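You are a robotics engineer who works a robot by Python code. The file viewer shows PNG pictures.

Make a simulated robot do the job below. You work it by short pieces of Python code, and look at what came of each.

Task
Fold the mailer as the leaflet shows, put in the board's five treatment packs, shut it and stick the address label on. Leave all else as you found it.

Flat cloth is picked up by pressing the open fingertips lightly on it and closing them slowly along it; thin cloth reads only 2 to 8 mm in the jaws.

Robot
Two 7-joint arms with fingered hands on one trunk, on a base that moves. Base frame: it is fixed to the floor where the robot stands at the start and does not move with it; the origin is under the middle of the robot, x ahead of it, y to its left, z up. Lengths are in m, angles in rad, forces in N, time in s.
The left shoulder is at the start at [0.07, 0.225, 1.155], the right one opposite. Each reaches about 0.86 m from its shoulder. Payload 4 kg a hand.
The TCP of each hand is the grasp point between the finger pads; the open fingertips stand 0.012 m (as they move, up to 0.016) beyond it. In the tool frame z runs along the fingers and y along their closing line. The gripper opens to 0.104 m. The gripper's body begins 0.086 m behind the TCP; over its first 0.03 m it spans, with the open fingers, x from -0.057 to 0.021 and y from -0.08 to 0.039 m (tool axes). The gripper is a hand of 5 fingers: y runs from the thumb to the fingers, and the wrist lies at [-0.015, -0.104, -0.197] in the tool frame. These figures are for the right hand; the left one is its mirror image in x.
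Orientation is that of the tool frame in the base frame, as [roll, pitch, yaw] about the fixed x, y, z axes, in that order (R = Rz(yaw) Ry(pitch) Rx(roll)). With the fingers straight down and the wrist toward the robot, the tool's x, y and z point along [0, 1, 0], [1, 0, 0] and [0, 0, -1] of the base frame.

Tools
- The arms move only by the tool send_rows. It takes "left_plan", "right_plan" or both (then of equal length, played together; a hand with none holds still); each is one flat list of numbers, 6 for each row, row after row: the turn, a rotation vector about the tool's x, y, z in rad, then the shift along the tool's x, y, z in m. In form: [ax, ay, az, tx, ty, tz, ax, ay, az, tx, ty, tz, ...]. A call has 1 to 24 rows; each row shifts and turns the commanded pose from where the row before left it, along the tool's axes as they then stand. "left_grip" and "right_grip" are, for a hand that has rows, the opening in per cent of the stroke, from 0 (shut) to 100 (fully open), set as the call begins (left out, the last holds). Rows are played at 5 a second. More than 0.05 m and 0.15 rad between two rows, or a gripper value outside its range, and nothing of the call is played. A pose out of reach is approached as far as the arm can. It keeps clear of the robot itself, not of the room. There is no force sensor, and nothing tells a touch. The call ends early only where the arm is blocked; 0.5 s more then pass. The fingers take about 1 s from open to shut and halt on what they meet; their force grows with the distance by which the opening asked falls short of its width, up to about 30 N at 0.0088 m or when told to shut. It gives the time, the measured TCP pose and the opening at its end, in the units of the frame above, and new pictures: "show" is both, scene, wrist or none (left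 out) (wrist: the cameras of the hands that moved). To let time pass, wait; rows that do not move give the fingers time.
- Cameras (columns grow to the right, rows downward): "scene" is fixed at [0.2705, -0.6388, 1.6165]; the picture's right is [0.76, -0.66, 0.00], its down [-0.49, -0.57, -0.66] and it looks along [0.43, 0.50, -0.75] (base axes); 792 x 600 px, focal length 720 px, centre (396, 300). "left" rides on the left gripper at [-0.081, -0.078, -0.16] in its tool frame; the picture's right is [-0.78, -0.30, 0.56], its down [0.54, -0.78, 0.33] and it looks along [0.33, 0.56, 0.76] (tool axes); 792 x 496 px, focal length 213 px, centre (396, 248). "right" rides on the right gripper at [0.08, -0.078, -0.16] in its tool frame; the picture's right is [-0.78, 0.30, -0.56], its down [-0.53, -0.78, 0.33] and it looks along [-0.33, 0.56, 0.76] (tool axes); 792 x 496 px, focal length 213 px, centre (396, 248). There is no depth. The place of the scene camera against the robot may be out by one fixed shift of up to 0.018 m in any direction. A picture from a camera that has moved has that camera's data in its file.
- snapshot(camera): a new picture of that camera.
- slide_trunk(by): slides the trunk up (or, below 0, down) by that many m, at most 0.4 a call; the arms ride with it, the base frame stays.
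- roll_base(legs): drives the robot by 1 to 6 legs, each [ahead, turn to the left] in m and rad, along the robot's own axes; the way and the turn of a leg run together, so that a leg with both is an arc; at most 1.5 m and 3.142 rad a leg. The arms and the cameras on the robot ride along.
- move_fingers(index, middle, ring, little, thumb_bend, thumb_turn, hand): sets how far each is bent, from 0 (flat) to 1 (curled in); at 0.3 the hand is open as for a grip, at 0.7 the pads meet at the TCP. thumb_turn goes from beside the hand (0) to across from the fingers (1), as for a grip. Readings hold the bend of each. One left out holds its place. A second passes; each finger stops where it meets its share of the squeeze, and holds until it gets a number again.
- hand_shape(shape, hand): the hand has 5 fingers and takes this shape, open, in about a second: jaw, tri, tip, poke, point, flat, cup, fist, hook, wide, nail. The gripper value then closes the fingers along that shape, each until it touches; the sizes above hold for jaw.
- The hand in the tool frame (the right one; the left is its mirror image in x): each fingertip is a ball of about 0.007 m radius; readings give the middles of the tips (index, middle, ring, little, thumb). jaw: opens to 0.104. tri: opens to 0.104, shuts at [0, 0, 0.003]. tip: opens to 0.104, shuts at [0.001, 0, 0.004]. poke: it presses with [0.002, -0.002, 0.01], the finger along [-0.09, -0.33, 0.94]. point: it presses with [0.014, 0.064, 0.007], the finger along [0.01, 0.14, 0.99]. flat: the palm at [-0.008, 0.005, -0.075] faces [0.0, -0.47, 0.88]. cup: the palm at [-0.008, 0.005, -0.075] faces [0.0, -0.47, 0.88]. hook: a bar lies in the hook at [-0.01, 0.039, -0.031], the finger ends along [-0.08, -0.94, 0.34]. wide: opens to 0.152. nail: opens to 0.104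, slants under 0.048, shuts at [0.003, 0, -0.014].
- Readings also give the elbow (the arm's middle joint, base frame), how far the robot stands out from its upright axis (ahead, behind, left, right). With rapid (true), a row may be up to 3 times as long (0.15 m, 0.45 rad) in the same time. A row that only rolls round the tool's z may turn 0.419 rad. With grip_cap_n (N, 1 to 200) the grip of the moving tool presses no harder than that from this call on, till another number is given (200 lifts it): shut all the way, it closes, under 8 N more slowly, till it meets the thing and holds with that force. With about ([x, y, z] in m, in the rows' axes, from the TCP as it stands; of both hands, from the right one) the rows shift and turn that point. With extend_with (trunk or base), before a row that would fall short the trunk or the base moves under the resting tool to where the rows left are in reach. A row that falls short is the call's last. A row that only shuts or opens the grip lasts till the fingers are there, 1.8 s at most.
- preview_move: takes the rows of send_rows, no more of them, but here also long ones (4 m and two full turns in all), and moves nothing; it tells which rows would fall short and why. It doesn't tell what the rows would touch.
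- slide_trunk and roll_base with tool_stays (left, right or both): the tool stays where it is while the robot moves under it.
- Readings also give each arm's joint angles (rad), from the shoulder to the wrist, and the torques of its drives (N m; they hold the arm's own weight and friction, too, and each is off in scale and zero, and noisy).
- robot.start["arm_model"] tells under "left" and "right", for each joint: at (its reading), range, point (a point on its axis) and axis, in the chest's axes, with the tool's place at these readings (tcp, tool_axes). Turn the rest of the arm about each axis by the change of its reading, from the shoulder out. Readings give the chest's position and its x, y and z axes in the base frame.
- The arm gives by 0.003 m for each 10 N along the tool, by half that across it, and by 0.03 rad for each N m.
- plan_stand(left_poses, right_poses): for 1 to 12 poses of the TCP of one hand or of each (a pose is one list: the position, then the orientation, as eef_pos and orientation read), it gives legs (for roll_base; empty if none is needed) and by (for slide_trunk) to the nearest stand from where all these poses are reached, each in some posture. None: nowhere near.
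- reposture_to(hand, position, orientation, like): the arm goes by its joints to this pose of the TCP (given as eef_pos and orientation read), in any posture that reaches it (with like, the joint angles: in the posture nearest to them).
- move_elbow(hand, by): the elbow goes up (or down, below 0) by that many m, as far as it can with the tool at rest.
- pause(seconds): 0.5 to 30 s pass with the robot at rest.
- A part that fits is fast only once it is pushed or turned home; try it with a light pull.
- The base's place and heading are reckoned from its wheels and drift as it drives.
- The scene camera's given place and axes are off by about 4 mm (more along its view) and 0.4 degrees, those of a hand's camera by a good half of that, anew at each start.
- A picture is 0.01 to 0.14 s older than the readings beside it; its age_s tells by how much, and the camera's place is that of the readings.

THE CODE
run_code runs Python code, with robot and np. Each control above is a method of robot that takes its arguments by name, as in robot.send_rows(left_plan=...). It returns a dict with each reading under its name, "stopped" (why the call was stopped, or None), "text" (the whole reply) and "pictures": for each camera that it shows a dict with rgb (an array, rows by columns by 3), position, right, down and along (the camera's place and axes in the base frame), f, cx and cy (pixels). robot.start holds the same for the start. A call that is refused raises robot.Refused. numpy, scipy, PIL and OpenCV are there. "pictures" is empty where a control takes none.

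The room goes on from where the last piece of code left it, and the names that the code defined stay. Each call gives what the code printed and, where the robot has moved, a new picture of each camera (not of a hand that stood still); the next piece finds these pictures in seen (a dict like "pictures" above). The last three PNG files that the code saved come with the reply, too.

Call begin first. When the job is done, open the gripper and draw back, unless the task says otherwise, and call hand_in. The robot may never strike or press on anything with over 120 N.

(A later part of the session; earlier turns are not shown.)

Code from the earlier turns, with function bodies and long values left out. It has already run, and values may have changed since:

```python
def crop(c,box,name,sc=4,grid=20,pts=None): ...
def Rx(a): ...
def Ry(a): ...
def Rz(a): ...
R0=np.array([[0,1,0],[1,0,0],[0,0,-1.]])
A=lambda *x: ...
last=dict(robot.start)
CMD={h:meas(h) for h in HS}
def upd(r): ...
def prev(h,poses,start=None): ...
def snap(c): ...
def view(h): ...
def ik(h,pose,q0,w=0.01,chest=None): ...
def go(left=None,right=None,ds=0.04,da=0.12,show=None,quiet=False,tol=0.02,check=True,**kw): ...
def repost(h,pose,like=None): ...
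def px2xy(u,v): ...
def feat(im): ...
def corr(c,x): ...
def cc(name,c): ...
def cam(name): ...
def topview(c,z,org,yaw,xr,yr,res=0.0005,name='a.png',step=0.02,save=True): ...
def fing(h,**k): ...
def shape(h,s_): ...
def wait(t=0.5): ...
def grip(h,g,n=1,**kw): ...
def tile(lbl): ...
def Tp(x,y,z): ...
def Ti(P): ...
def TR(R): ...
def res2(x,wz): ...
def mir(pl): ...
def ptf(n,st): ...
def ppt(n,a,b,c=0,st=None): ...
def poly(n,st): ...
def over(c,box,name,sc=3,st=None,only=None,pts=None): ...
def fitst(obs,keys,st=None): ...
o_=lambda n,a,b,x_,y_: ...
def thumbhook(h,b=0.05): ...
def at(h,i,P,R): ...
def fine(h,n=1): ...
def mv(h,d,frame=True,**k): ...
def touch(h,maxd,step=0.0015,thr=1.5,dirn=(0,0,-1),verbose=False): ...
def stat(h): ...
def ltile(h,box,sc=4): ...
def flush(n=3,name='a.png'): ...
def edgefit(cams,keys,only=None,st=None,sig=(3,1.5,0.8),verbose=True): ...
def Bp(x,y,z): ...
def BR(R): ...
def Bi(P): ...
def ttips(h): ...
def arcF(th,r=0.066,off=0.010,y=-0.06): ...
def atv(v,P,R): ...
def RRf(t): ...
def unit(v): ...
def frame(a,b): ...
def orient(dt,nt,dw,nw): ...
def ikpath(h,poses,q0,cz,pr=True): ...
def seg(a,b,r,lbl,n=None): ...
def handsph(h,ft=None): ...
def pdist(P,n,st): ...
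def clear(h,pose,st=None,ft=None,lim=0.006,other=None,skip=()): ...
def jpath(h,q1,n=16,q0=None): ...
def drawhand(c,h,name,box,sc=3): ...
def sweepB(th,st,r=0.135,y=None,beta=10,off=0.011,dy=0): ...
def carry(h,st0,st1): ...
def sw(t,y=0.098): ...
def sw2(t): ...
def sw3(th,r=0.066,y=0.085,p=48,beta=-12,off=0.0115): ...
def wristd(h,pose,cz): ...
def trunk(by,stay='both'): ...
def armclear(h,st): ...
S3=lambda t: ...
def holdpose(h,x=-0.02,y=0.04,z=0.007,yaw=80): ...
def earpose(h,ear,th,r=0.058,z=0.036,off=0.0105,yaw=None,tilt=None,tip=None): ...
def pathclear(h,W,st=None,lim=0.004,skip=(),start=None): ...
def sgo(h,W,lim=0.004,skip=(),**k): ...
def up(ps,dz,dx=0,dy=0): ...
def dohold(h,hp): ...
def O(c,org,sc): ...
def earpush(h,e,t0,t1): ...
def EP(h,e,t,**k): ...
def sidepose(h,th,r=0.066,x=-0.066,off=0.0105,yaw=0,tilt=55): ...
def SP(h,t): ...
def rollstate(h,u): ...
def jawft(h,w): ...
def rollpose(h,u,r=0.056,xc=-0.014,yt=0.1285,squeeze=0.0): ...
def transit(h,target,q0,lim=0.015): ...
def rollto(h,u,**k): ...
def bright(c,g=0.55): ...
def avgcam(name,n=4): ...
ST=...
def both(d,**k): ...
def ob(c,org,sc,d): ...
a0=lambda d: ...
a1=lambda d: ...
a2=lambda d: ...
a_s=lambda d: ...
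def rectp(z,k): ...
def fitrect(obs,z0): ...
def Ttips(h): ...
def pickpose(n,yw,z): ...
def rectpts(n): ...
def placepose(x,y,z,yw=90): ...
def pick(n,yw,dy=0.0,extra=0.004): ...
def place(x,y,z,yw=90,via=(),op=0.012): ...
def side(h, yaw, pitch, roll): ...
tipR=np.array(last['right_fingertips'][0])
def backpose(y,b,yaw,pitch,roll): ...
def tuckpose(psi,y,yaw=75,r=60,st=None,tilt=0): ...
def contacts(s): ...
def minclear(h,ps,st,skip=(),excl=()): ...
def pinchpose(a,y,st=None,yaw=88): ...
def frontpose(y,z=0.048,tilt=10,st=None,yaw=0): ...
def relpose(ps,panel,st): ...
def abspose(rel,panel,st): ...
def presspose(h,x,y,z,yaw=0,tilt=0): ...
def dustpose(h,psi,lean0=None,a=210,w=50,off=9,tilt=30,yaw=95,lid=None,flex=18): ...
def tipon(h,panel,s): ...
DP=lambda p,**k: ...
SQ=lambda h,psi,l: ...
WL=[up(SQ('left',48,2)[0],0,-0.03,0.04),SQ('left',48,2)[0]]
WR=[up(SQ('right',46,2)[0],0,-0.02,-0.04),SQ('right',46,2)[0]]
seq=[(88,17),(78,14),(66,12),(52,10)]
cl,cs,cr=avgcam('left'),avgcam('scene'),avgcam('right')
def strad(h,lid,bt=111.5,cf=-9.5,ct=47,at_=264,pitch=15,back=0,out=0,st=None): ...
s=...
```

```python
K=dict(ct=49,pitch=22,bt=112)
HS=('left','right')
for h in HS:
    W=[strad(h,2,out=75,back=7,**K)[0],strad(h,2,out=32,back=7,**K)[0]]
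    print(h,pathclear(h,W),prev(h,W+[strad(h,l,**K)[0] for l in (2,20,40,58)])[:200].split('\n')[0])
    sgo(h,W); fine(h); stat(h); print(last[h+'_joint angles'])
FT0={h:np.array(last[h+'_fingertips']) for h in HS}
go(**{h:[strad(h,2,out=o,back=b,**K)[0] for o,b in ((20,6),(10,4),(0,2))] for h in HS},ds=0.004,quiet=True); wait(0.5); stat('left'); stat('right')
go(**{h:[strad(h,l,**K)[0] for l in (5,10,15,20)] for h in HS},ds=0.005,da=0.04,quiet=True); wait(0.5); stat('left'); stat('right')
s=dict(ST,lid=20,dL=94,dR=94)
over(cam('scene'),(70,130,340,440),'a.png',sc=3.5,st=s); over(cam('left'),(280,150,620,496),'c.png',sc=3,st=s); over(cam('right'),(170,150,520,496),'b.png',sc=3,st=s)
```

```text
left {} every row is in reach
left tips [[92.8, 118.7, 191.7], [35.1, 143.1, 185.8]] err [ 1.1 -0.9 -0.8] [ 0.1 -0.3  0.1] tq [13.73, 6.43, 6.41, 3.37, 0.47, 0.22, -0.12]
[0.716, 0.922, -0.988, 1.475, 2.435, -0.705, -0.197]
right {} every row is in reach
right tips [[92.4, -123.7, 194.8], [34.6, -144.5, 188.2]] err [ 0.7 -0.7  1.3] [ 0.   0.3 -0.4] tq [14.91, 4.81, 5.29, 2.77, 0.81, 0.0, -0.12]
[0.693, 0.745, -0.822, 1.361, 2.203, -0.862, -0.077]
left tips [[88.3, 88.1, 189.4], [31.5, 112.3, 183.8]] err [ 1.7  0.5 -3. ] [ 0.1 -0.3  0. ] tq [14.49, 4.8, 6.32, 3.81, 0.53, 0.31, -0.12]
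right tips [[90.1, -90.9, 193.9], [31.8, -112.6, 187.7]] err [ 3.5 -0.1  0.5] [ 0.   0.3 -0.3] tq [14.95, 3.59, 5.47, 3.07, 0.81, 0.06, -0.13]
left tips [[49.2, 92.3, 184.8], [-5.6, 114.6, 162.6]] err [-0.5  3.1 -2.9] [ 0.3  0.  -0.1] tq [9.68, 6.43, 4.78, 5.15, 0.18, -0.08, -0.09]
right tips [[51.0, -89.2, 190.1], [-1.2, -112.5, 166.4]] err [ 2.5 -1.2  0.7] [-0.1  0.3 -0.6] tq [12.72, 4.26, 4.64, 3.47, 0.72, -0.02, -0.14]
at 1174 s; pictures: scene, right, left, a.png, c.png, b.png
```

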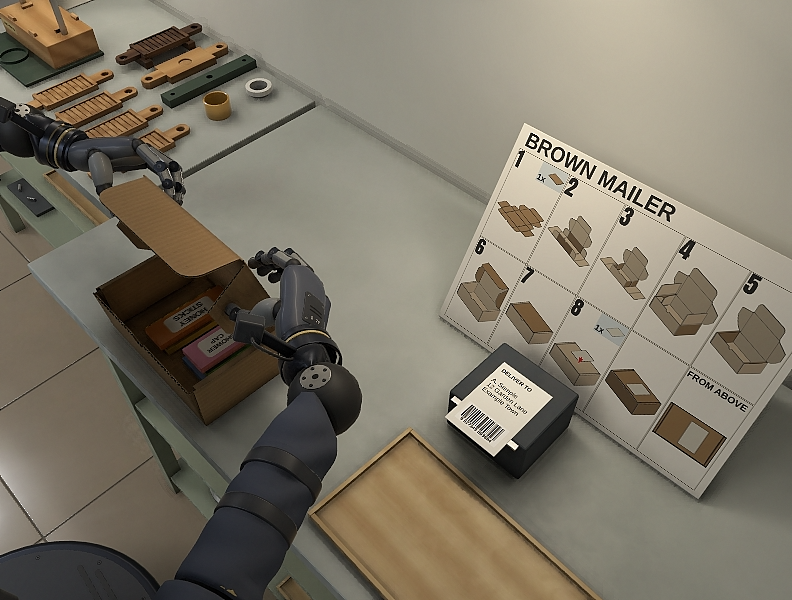

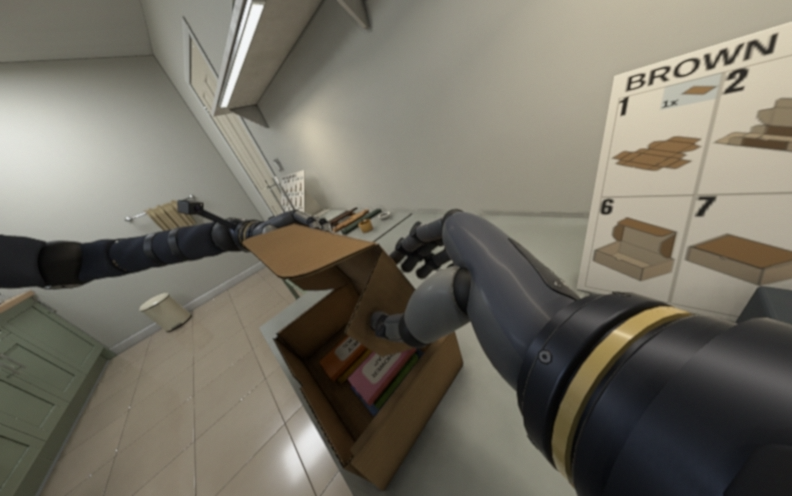

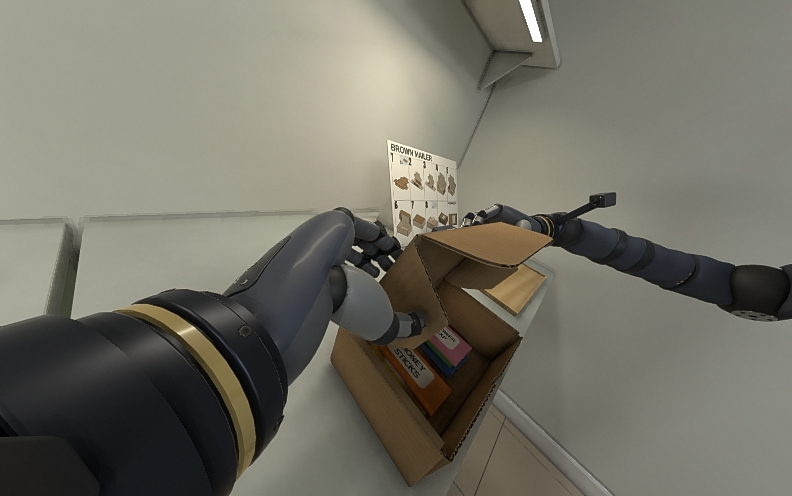

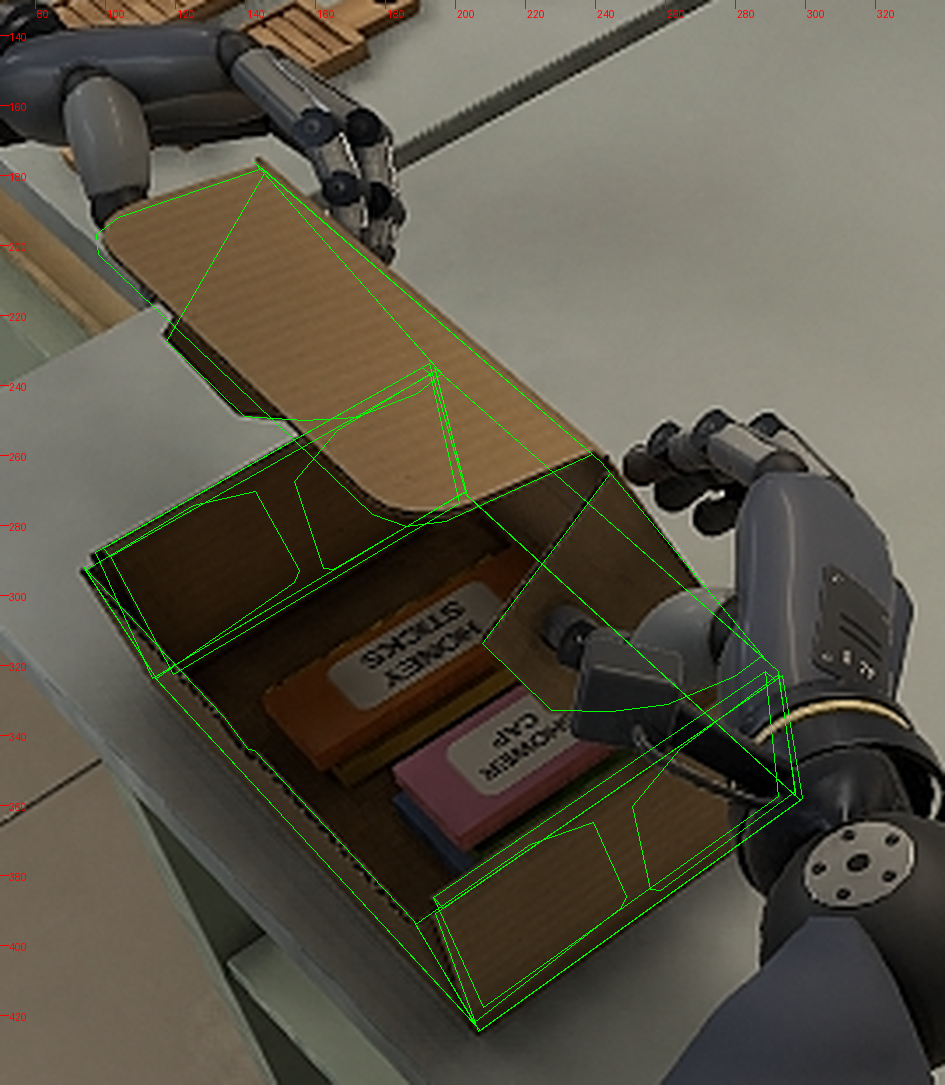

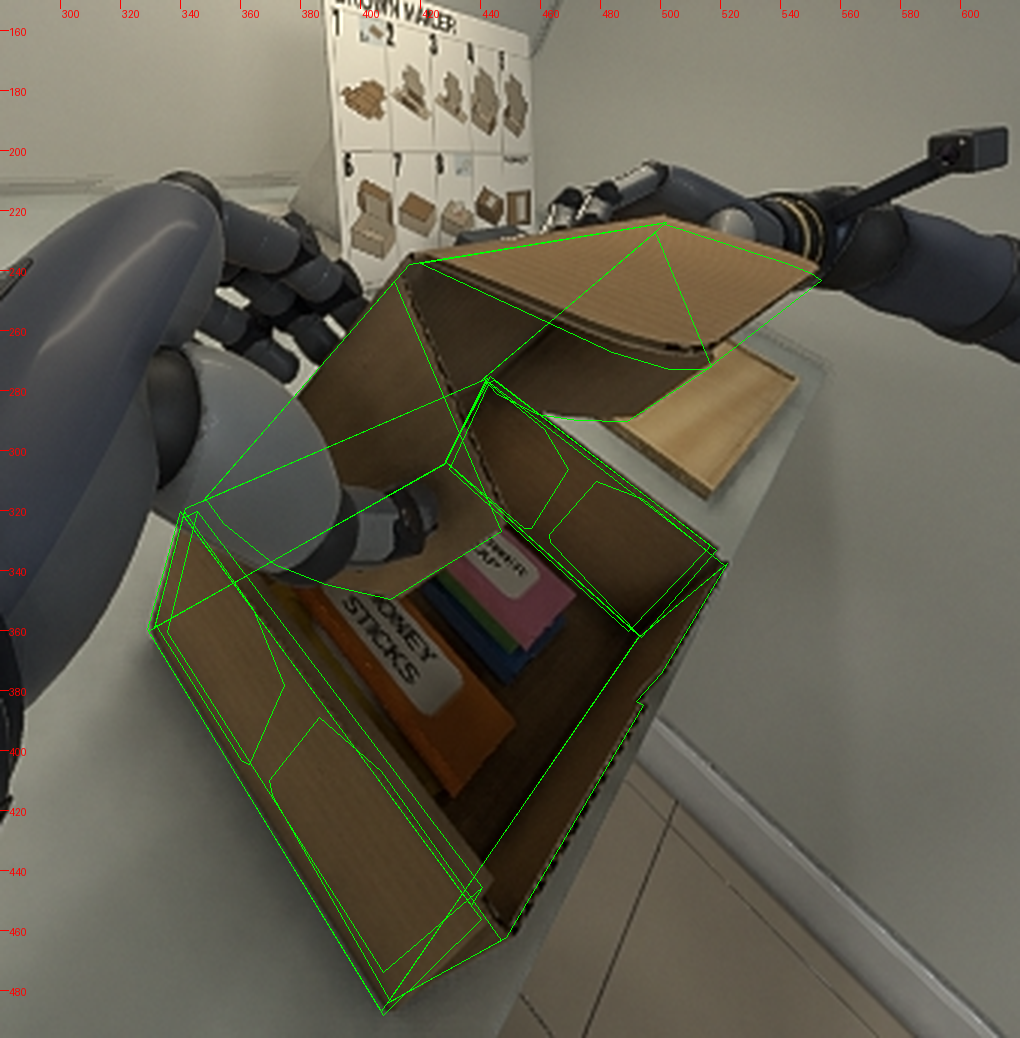

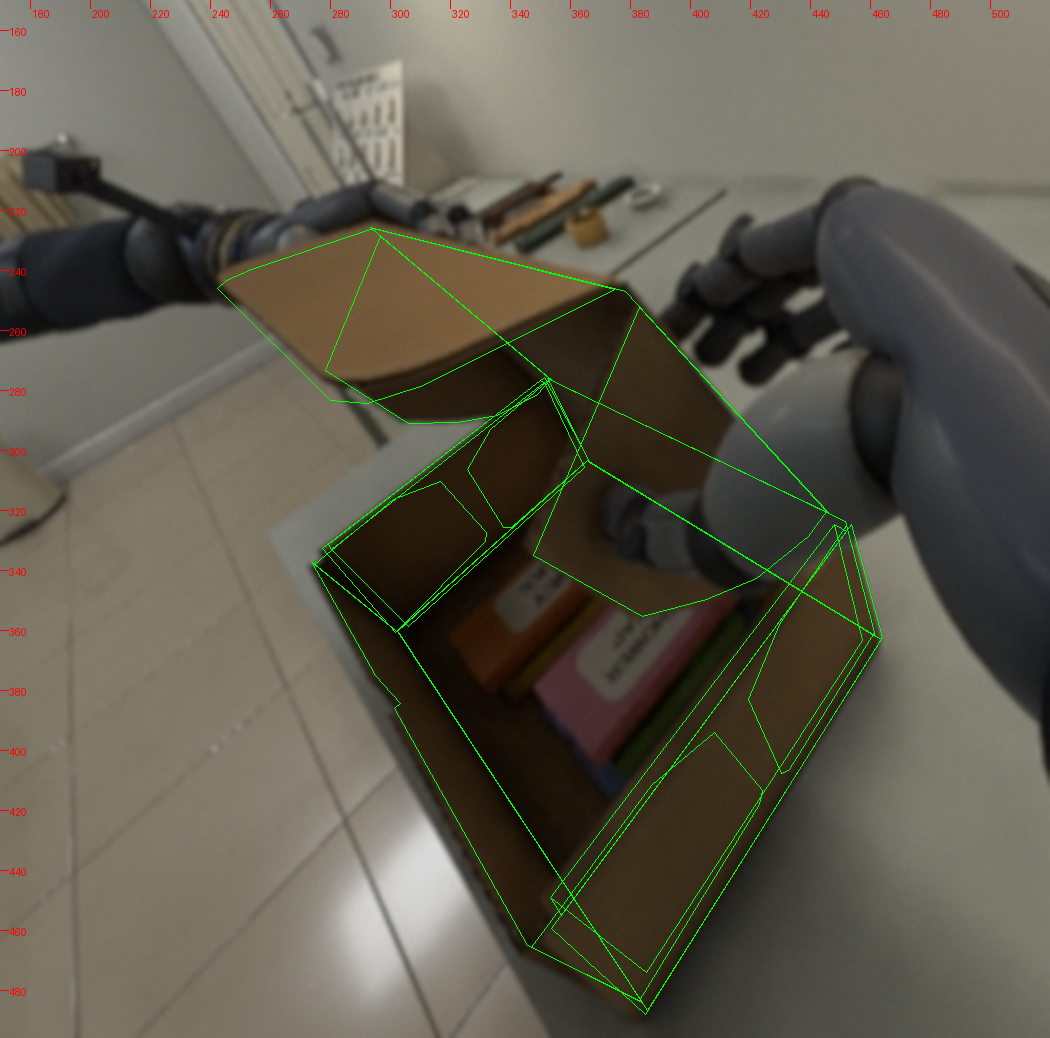

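```python
ST.update(tuck=57)
go(**{h:[strad(h,l,**K)[0] for l in (25,30,35,40)] for h in HS},ds=0.005,da=0.04,quiet=True); wait(0.5); stat('left'); stat('right')
s=dict(ST,lid=40,dL=94,dR=94)
over(cam('scene'),(70,160,340,440),'a.png',sc=3.5,st=s); crop(bright(cam('left'),0.7),(300,200,620,496),'c.png',sc=3); crop(bright(cam('right'),0.7),(170,200,520,496),'b.png',sc=3)
```

```text
left tips [[14.4, 90.9, 169.1], [-27.5, 115.5, 128.0]] err [ 1.7  3.4 -3.7] [-0.  -0.4  0.2] tq [8.04, 7.08, 3.15, 5.23, 0.04, -0.19, -0.06]
right tips [[16.1, -91.3, 173.7], [-26.4, -113.8, 133.1]] err [ 3.2 -1.9  0.9] [ 0.   0.3 -0.1] tq [10.71, 4.98, 3.49, 4.36, 0.77, -0.23, -0.09]
at 1178 s; pictures: scene, right, left, a.png, c.png, b.png
```

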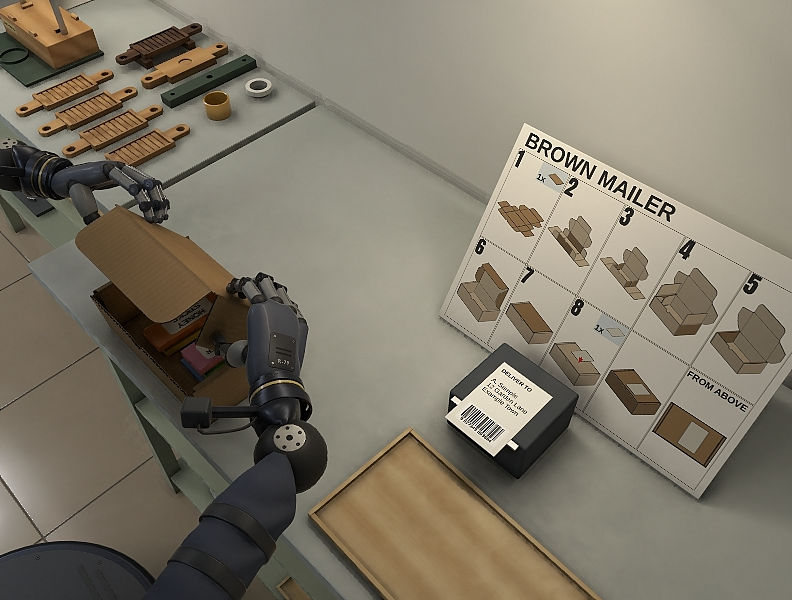

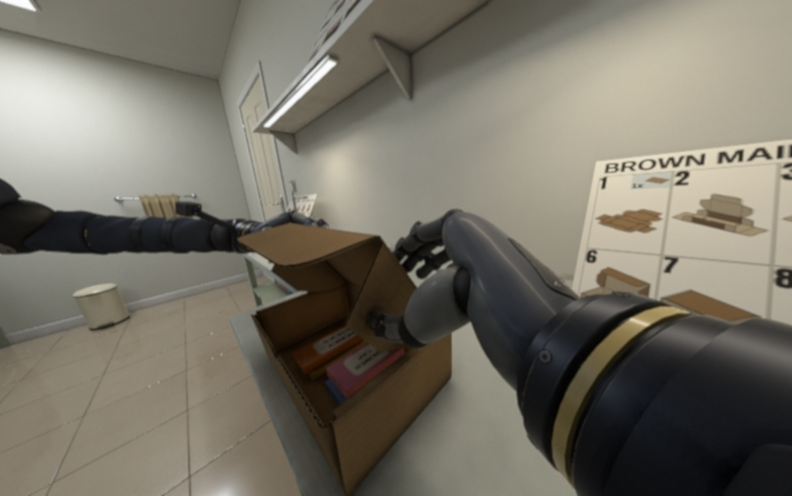

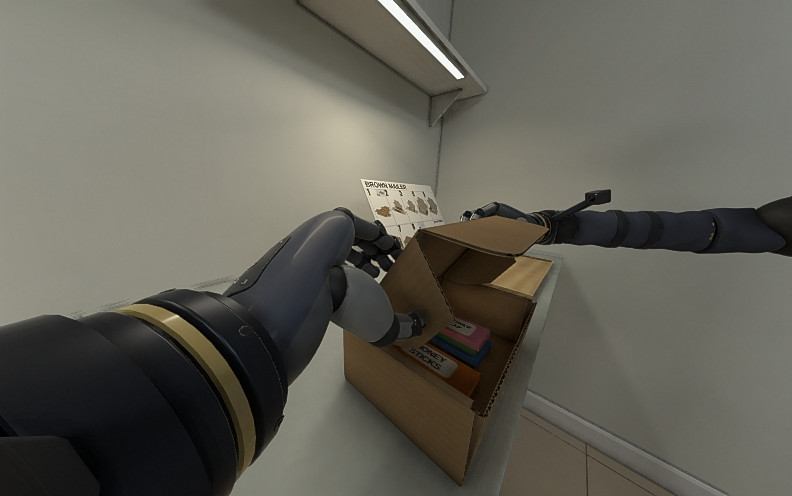

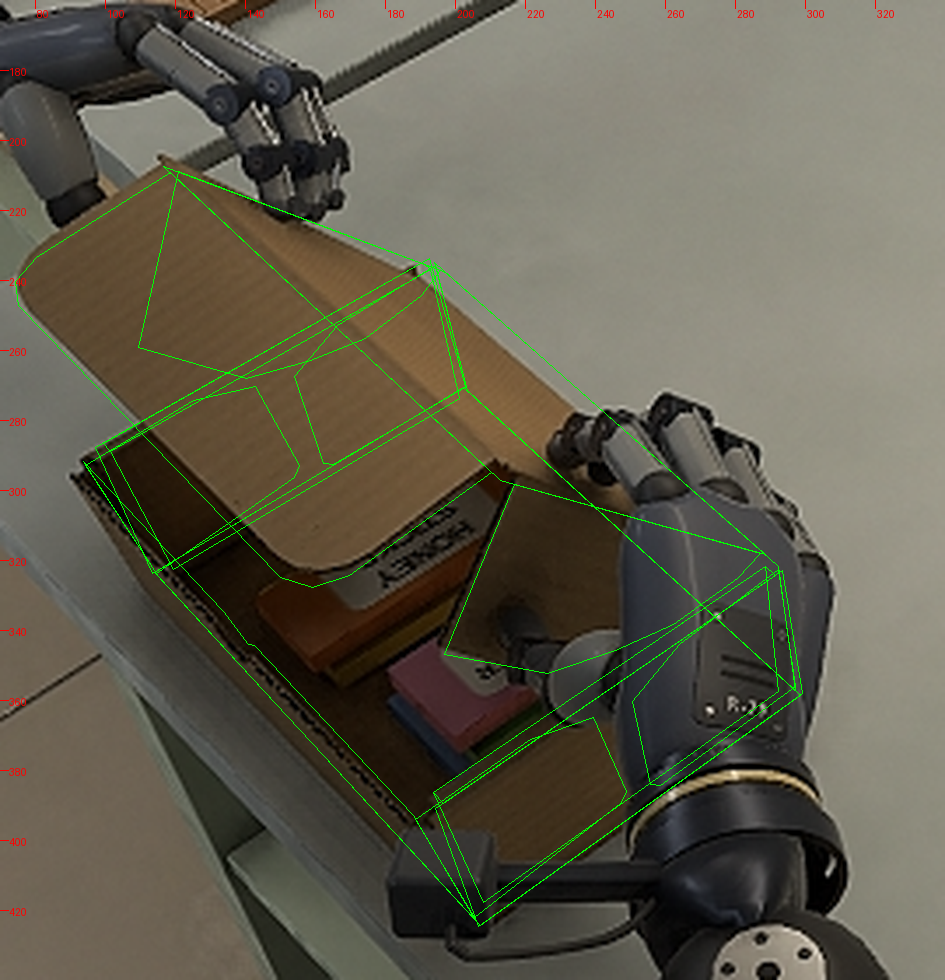

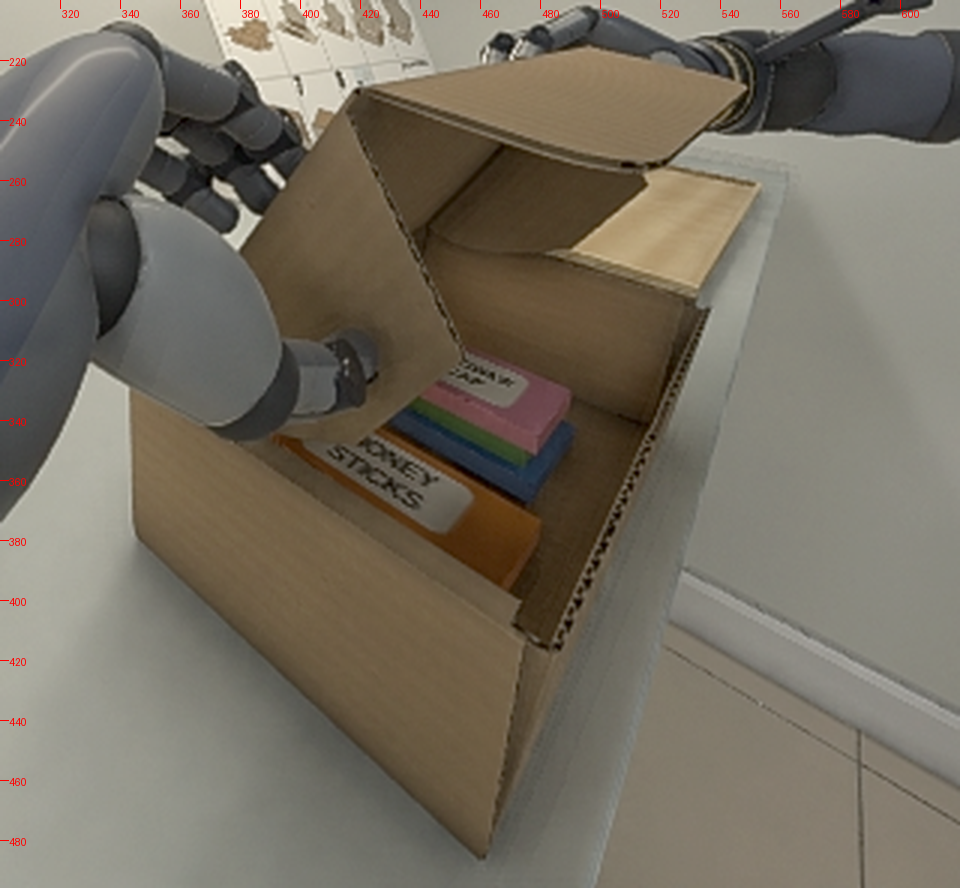

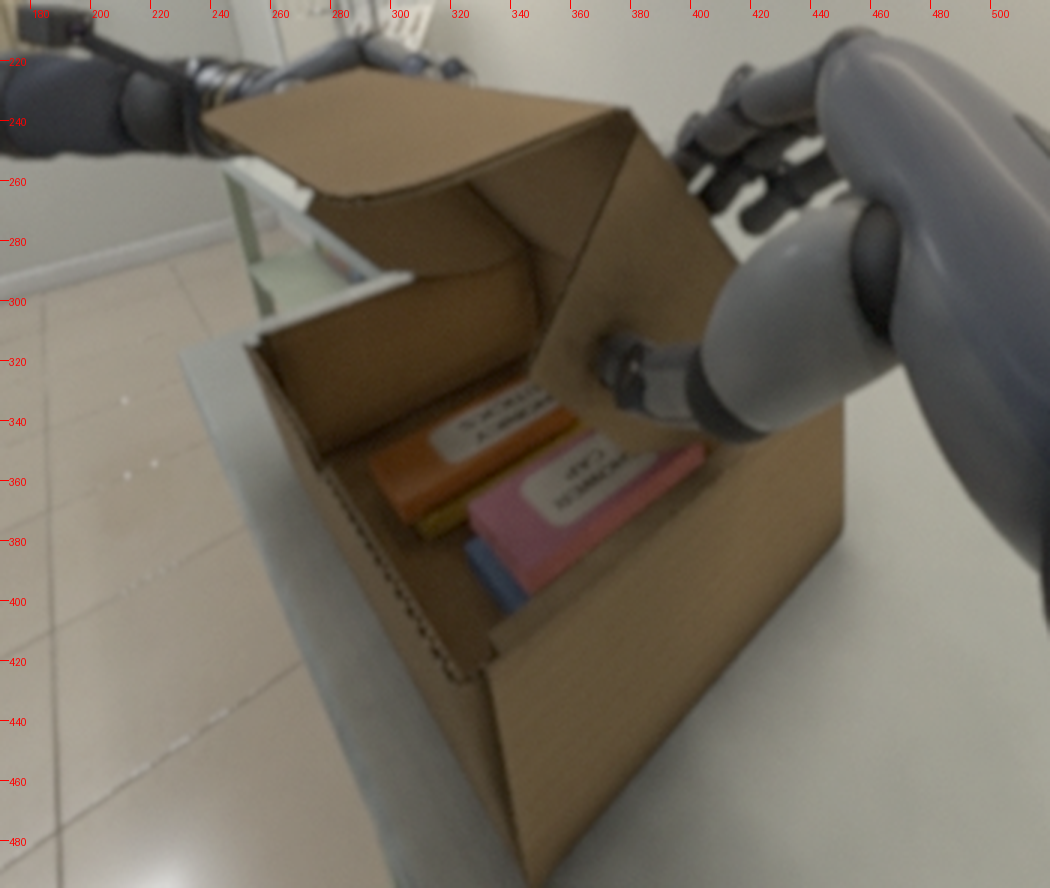

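```python
ST.update(x=ST['x']-0.003)
go(**{h:[strad(h,l,**K)[0] for l in (44,48,52,56)] for h in HS},ds=0.005,da=0.04,quiet=True); wait(0.5); stat('left'); stat('right')
s=dict(ST,lid=56,dL=92,dR=92)
cl,cs,cr=avgcam('left'),avgcam('scene'),avgcam('right')
over(cs,(50,180,340,440),'a.png',sc=3.5,st=s); crop(bright(cl,0.7),(300,200,620,496),'c.png',sc=3); crop(bright(cr,0.7),(170,200,520,496),'b.png',sc=3)
```

```text
left tips [[-11.2, 88.1, 147.9], [-38.6, 112.2, 98.6]] err [ 0.4  0.7 -2.2] [ 0.2 -0.1 -0. ] tq [7.38, 6.14, 2.79, 5.84, 0.24, -0.12, -0.1]
right tips [[-11.2, -89.3, 151.9], [-40.1, -112.1, 101.3]] err [1.  0.4 1.4] [-0.2  0.4 -0.3] tq [9.02, 4.6, 2.0, 4.89, 0.87, -0.63, -0.05]
at 1180 s; pictures: scene, right, left, a.png, c.png, b.png
```

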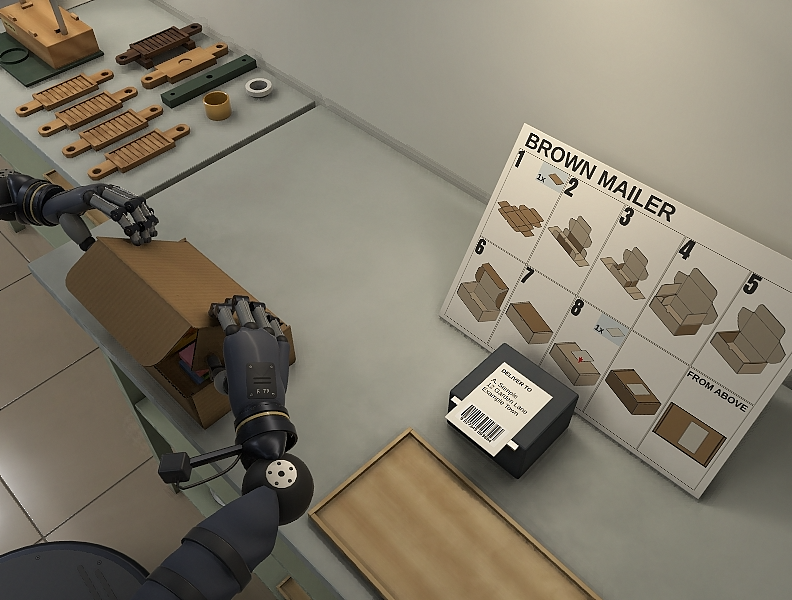

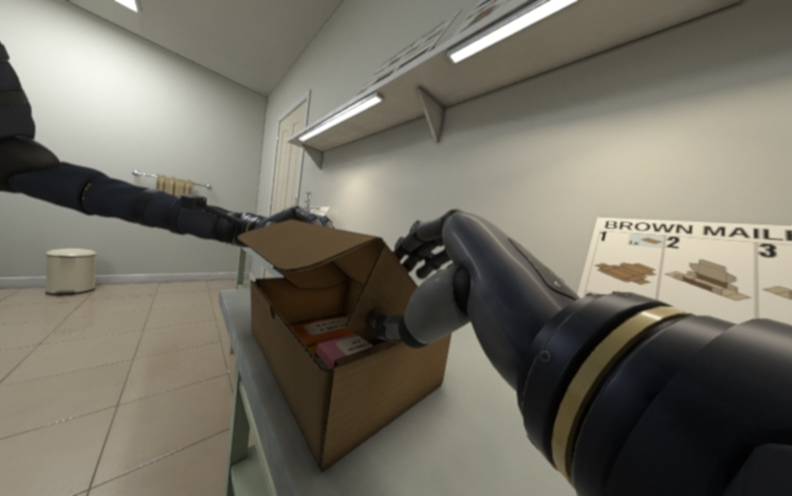

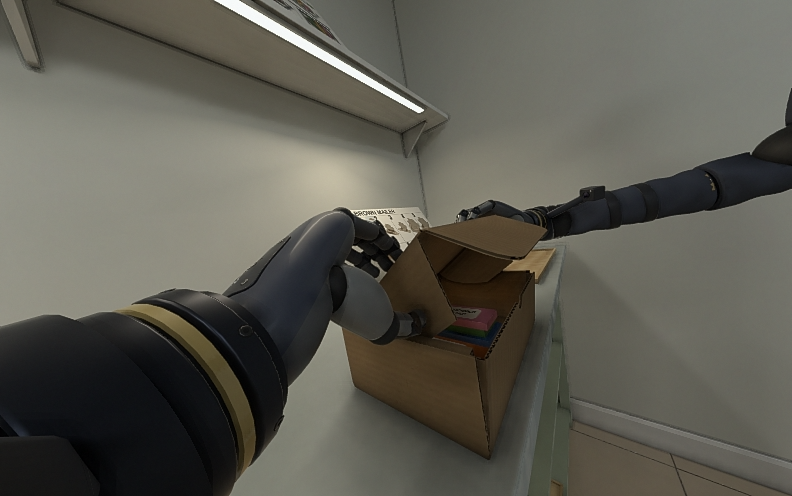

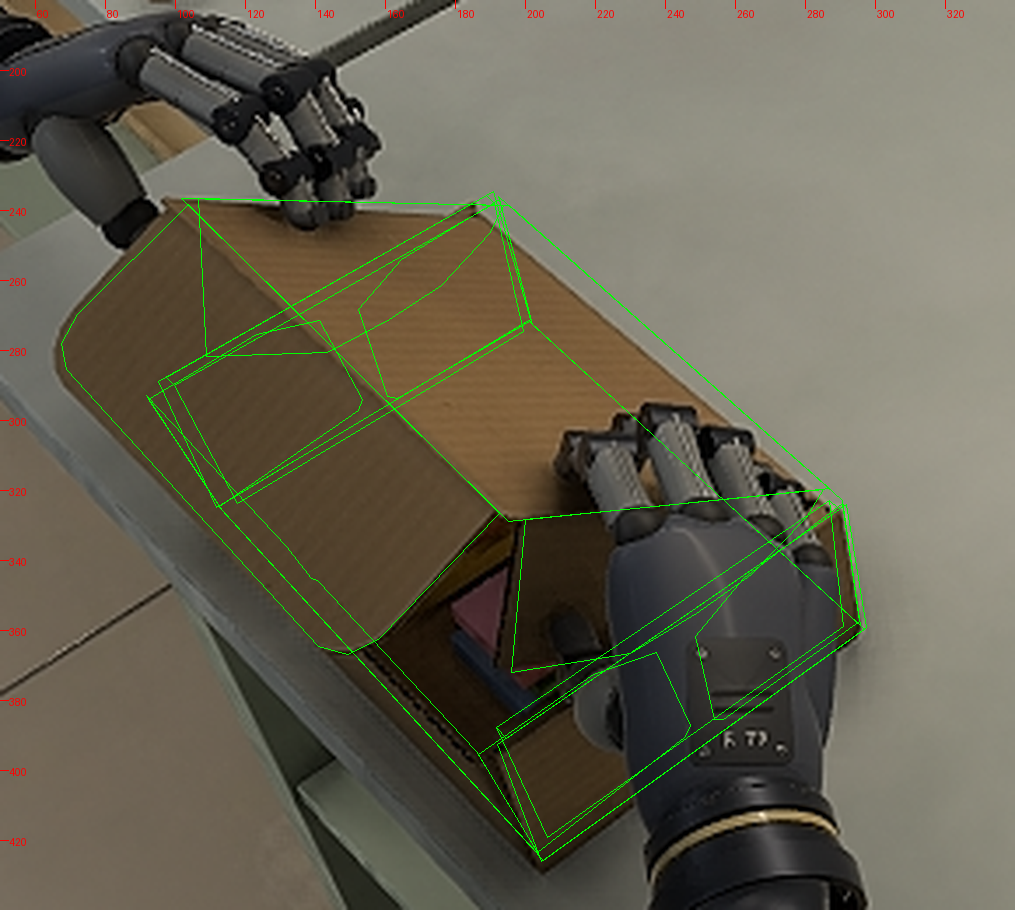

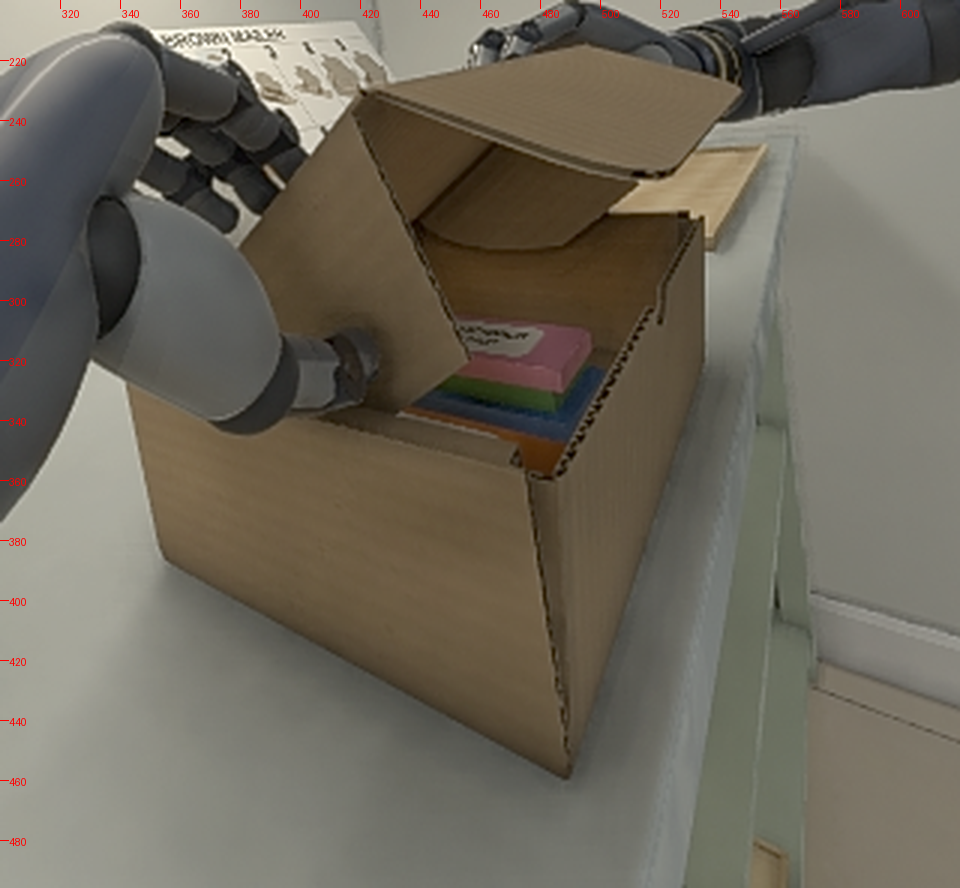

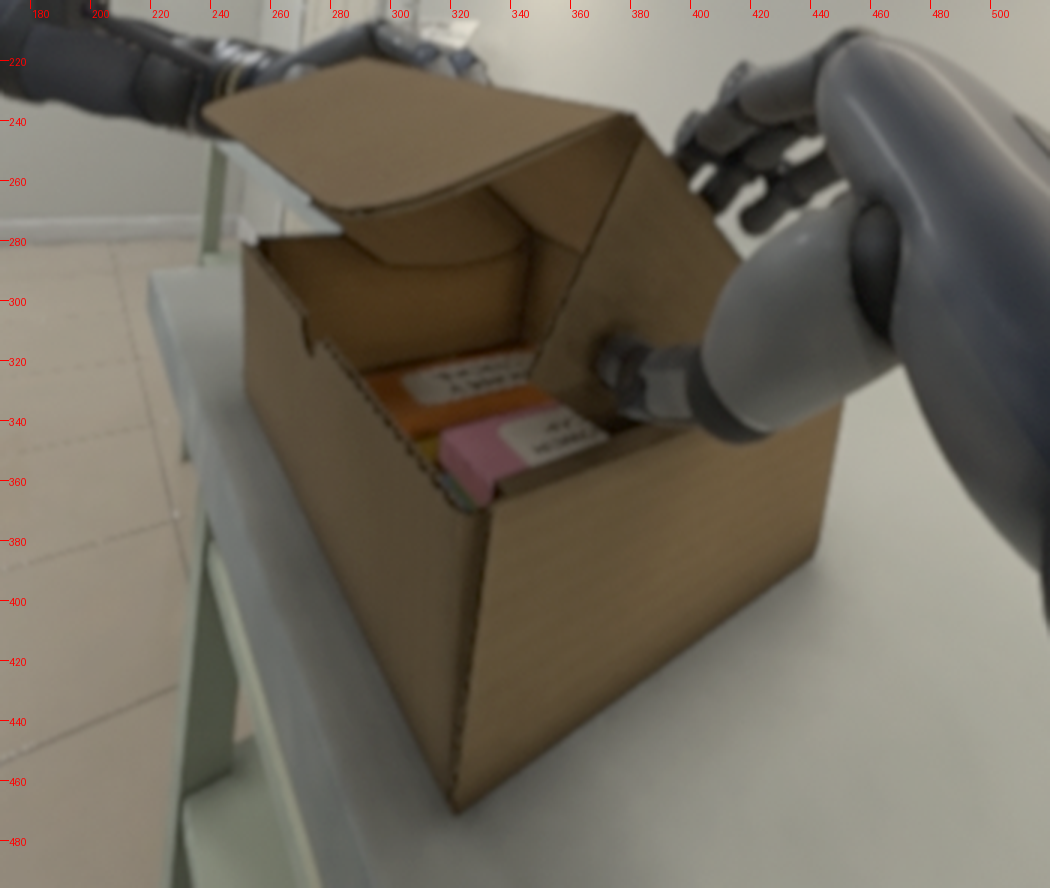

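```python
ol=O(cl,(300,200),3); orr=O(cr,(170,200),3); os_=O(cs,(50,180),3.5)
obs=[ol('F',-76.5,116,568,777),ol('F',-154.5,115,553,476),ol('F',-154.5,-115,703,218),ol('SL',77.5,119,165,557),ol('lid',304,107,363,92),ol('tuck',371,97,655,177),ol('tuck',371,-97,738,92),
orr('F',-76.5,-116,456,812),orr('F',-154.5,-115,474,512),orr('SR',77.5,-119,815,553),orr('lid',304,-107,634,115),orr('tuck',371,-97,345,212),orr('tuck',371,97,205,108),orr('F',-154.5,115,244,246),
os_('lid',304,107,167,202),os_('lid',304,-107,506,520),os_('SR',-77.5,-119,542,870),os_('lid',154,107,478,213)]
s=fitst(obs,['x','y','yaw','F','B','lid','tuck'],dict(ST,lid=56,dL=92,dR=92)); print(s['B']+s['lid'])
for h in HS: print(h,tipon(h,'lid',s),tipon(h,'lid',dict(ST,lid=56)))
print(last['left_finger bends'] if 'left_finger bends' in last else [k for k in last if 'left' in k])
```

```text
{'x': -0.0651, 'y': -0.0309, 'yaw': -0.1, 'F': 85.6, 'B': 91.9, 'lid': 50.5, 'tuck': 61.0} res [ 0.9 -2.1 -0.1 -0.4 -0.6 -0.5  0.4 -0.2  2.5  2.2 -1.3  0.6  1.  -2.  -0.8 -2.2 -2.1 -1.6  0.8 -0.7 -1.5 -0.1  4.5 -0.5 -0.4 -1.6  1.1 -2.9 -2.6  1.  -1.9
  1.5 -1.1  1.5  1.2  2.8]
142.41756305830077
left [256.9  90.8  -9.7] [267.4  88.1  -6.6]
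right [262.7 -86.5 -10.3] [269.6 -89.3  -9.9]
['left_eef_pos', 'left_orientation', 'left_gripper_width', 'left_shape', 'left_bend', 'left_fingertips', 'left_joint angles', 'left_joint torques', 'left_elbow', 'trunk travel left (down, up)', "left joints allow a turn about the tool's z of"]
at 1180 s; pictures: none, as the robot has not moved
```

```python
def lidmv(h,da=0,db=0,dc=0,st=None):
    R,t=ptf('lid',st or ST); return (CMD[h][0]+R@A(da,db,dc)/1000,CMD[h][1])
ST.update(x=-0.063,y=-0.030,yaw=-0.5,F=85.5,B=91.5,lid=52,tuck=60,dL=89,dR=89)
go(left=lidmv('left',db=4),right=lidmv('right',db=-6),ds=0.003,quiet=True)
print(last['left_bend'])
go(right=[lidmv('right',db=-8,dc=-6),lidmv('right',db=-70,dc=-25)],ds=0.01,quiet=True)
fing('left',thumb_bend=0.05,thumb_turn=0.55); wait(1); print(last['left_bend'],last['left_fingertips']); stat('left')
shape('right','point'); wait(1)
cl,cs=avgcam('left'),avgcam('scene')
over(cs,(50,180,340,440),'a.png',sc=3.5); over(bright(cl,0.7),(300,180,620,496),'c.png',sc=3)
```

```text
[0.52, 0.52, 0.52, 0.52, 0.51, 1.0]
[0.52, 0.52, 0.52, 0.52, 0.0, 0.54] [[-0.0067, 0.0316, 0.0039], [0.0108, 0.0293, 0.0031], [0.0265, 0.0308, 0.0006], [0.0421, 0.0337, -0.0111], [-0.0651, -0.0736, -0.0266]]
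left tips [[-3.8, 93.2, 149.0], [-111.9, 137.8, 107.2]] err [ 1.   0.6 -2.7] [ 0.1 -0.2 -0.1] tq [7.34, 5.65, 3.29, 5.27, 0.12, -0.21, 0.0]
at 1188 s; pictures: scene, right, left, a.png, c.png
```

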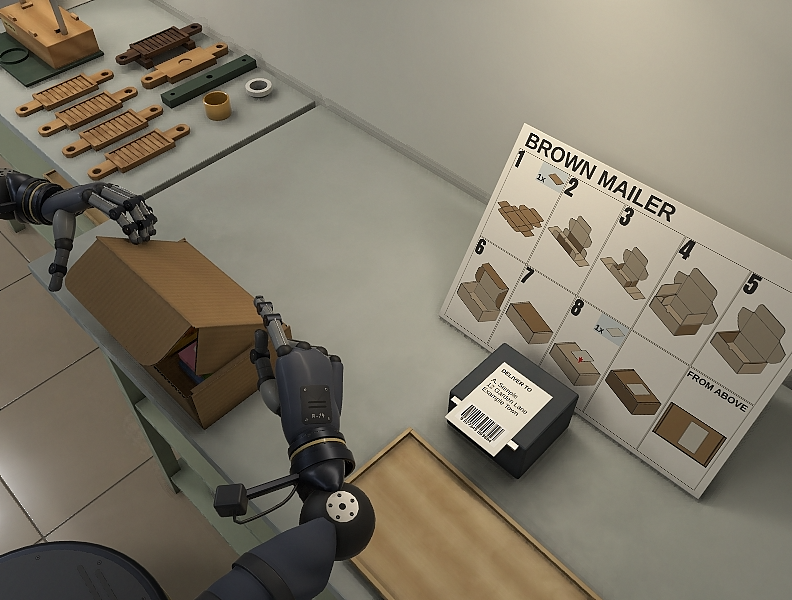

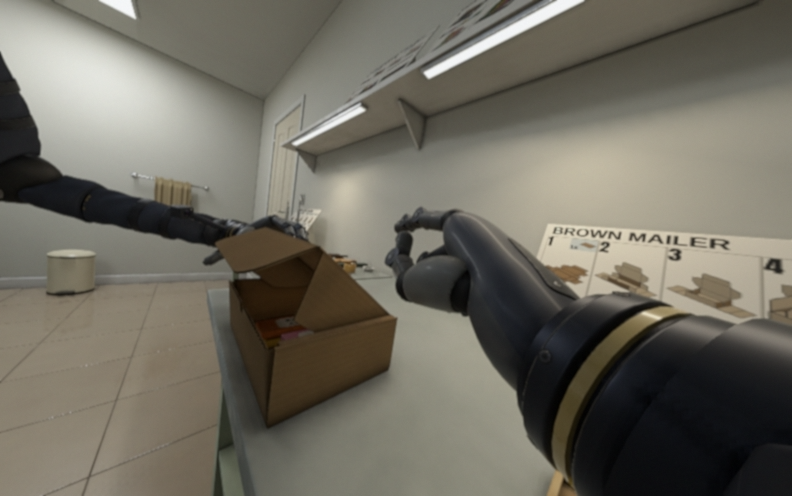

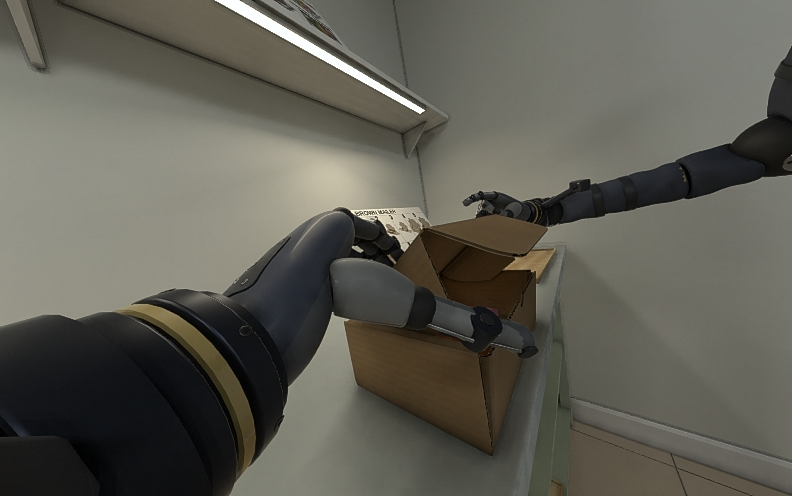

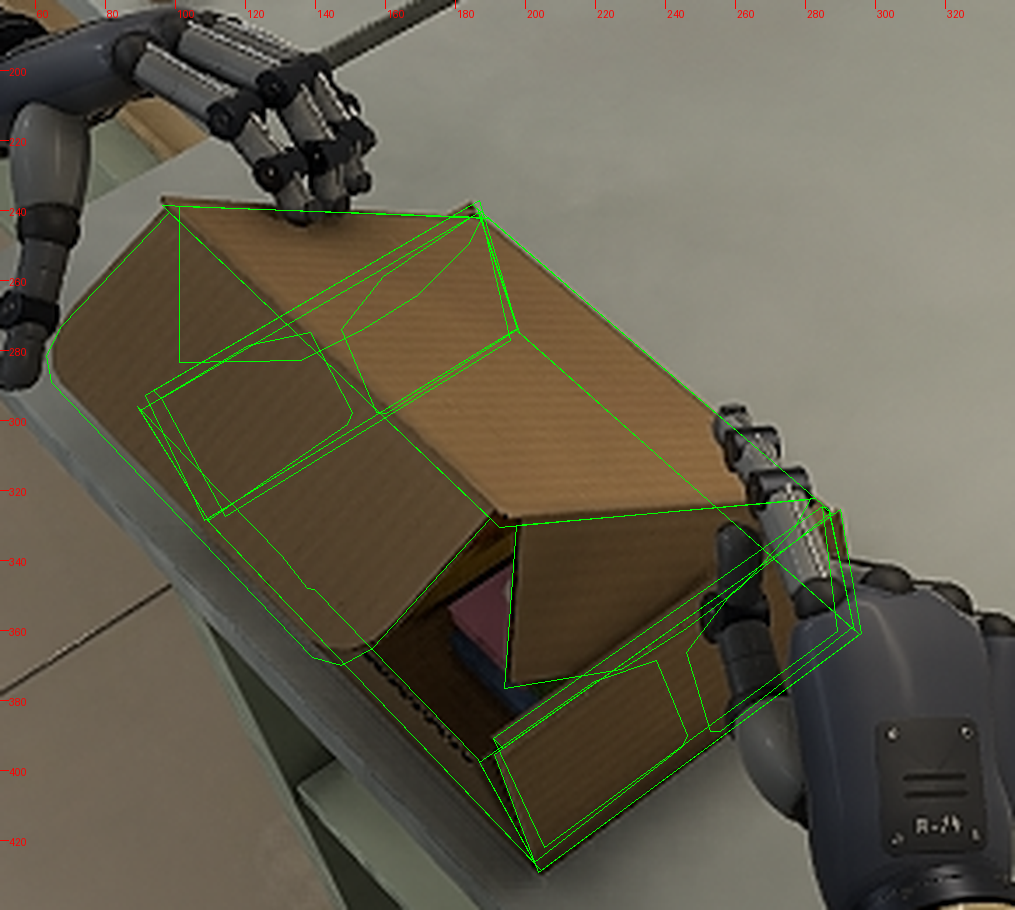

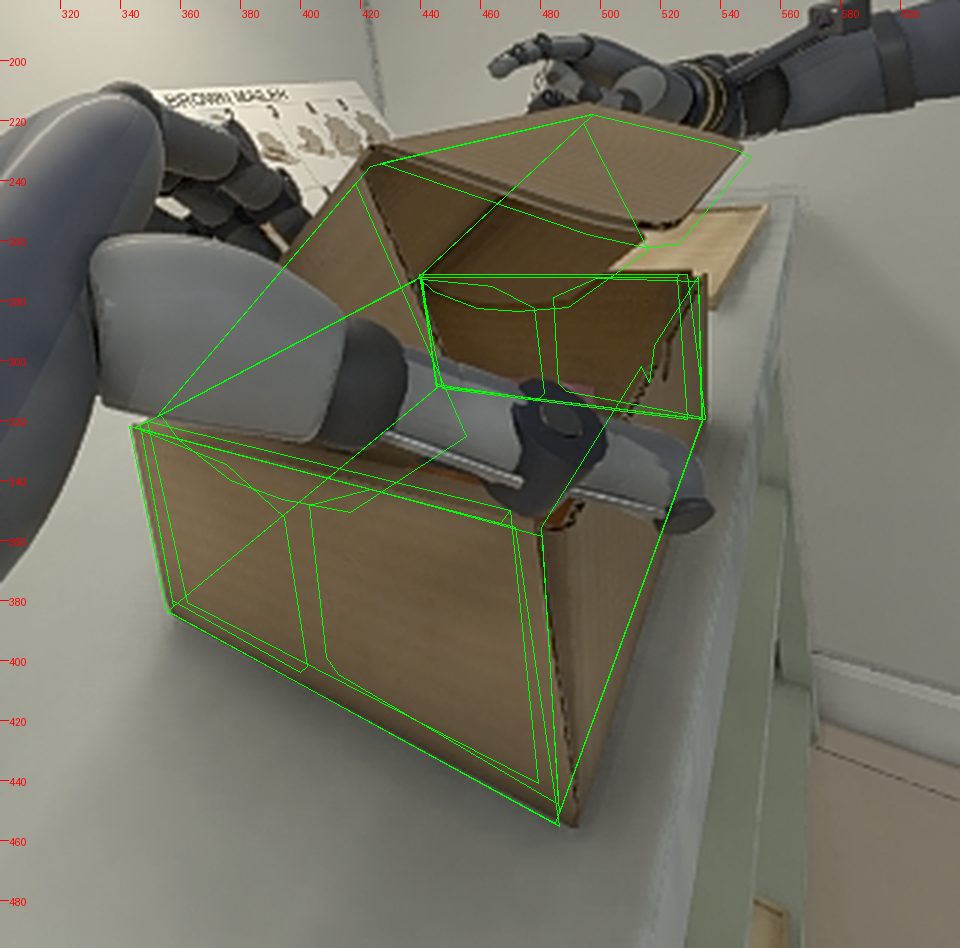

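```python
fing('left',thumb_turn=0.72); wait(0.5); stat('left')
ST.update(x=-0.064,lid=50.5,tuck=59)
def tpush(psi,lid,y=0,r=46,off=9,yaw=55,tilt=30,st=None):
    s=dict(st or ST,tuck=psi,lid=lid); return atv(tipR,ppt('tuck',304+r,y,-off,st=s),BR(Rz(yaw)@Ry(-tilt)@R0)),s
def tipinfo(s):
    t=Bi(ppt('tuck',376,0,-1.5,st=s))*1000; f=Bi(ppt('F',-154.5,50,1.5,st=s))*1000; return t.round(1)[[0,2]],f.round(1)[[0,2]]
for psi,l in ((45,50.5),(60,50.5),(80,52),(95,54),(102,56),(102,59),(102,62),(102,65),(100,68)):
    ps,s=tpush(psi,l); print(psi,l,(Bi(ps[0]+ps[1]@tipR)*1000).round(),tipinfo(s),clear('right',ps,s,lim=0.006,other=(CMD['left'],)))
t0=tpush(45,50.5)[0]
W=[up(CMD['right'],0.06,-0.04,-0.02),up(t0,0.04,-0.01,-0.06),t0]
print(pathclear('right',W),prev('right',W+[tpush(102,65)[0]])[:200].split('\n')[0])
```

```text
left tips [[-3.6, 94.4, 147.8], [-94.4, 135.0, 89.3]] err [ 1.   0.6 -2.7] [ 0.1 -0.2 -0.1] tq [6.91, 6.69, 3.04, 5.71, 0.15, -0.36, -0.13]
45 50.5 [-90.   0. 173.] (array([-115.4,  162.5]), array([-81.1,  77.9])) {'index_tip/tuck': -1, 'middle/tuck': -1, 'ring/tuck': 2}
60 50.5 [-90.   0. 161.] (array([-111. ,  144.2]), array([-81.1,  77.9])) {'index_tip/tuck': 0, 'middle/tuck': 5, 'ring/tuck': 5}
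80 52 [-86.  -0. 142.] (array([-99.4, 118.2]), array([-81.1,  77.9])) {'index_tip/tuck': 0, 'ring/tuck': 5}
95 54 [-80.   0. 127.] (array([-85.9, 100.5]), array([-81.1,  77.9])) {'index/tuck': 5, 'index_tip/tuck': 0, 'ring/tuck': 3, 'little/tuck': 2}
102 56 [-77.   0. 118.] (array([-78.7,  91.2]), array([-81.1,  77.9])) {'index/tuck': 5, 'index_tip/tuck': 0, 'ring/tuck': 2, 'little/tuck': -1}
102 59 [-78.   0. 110.] (array([-79.2,  83.1]), array([-81.1,  77.9])) {'index/tuck': 4, 'index_tip/tuck': 0, 'ring/tuck': 2, 'little/tuck': -2}
102 62 [-80.   0. 102.] (array([-79.2,  75.1]), array([-81.1,  77.9])) {'index/tuck': 4, 'index_tip/tuck': 0, 'ring/tuck': 2, 'little/tuck': -3}
102 65 [-81.   0.  94.] (array([-78.9,  67. ]), array([-81.1,  77.9])) {'index/tuck': 4, 'index_tip/tuck': 0, 'ring/tuck': 1, 'little/tuck': -3}
100 68 [-83.  -0.  86.] (array([-80.6,  59.5]), array([-81.1,  77.9])) {'palm/tuck': 6, 'index/tuck': 4, 'index_tip/tuck': 0, 'ring/tuck': 1, 'little/tuck': -4}
{} every row is in reach
at 1190 s; pictures: scene, left
```

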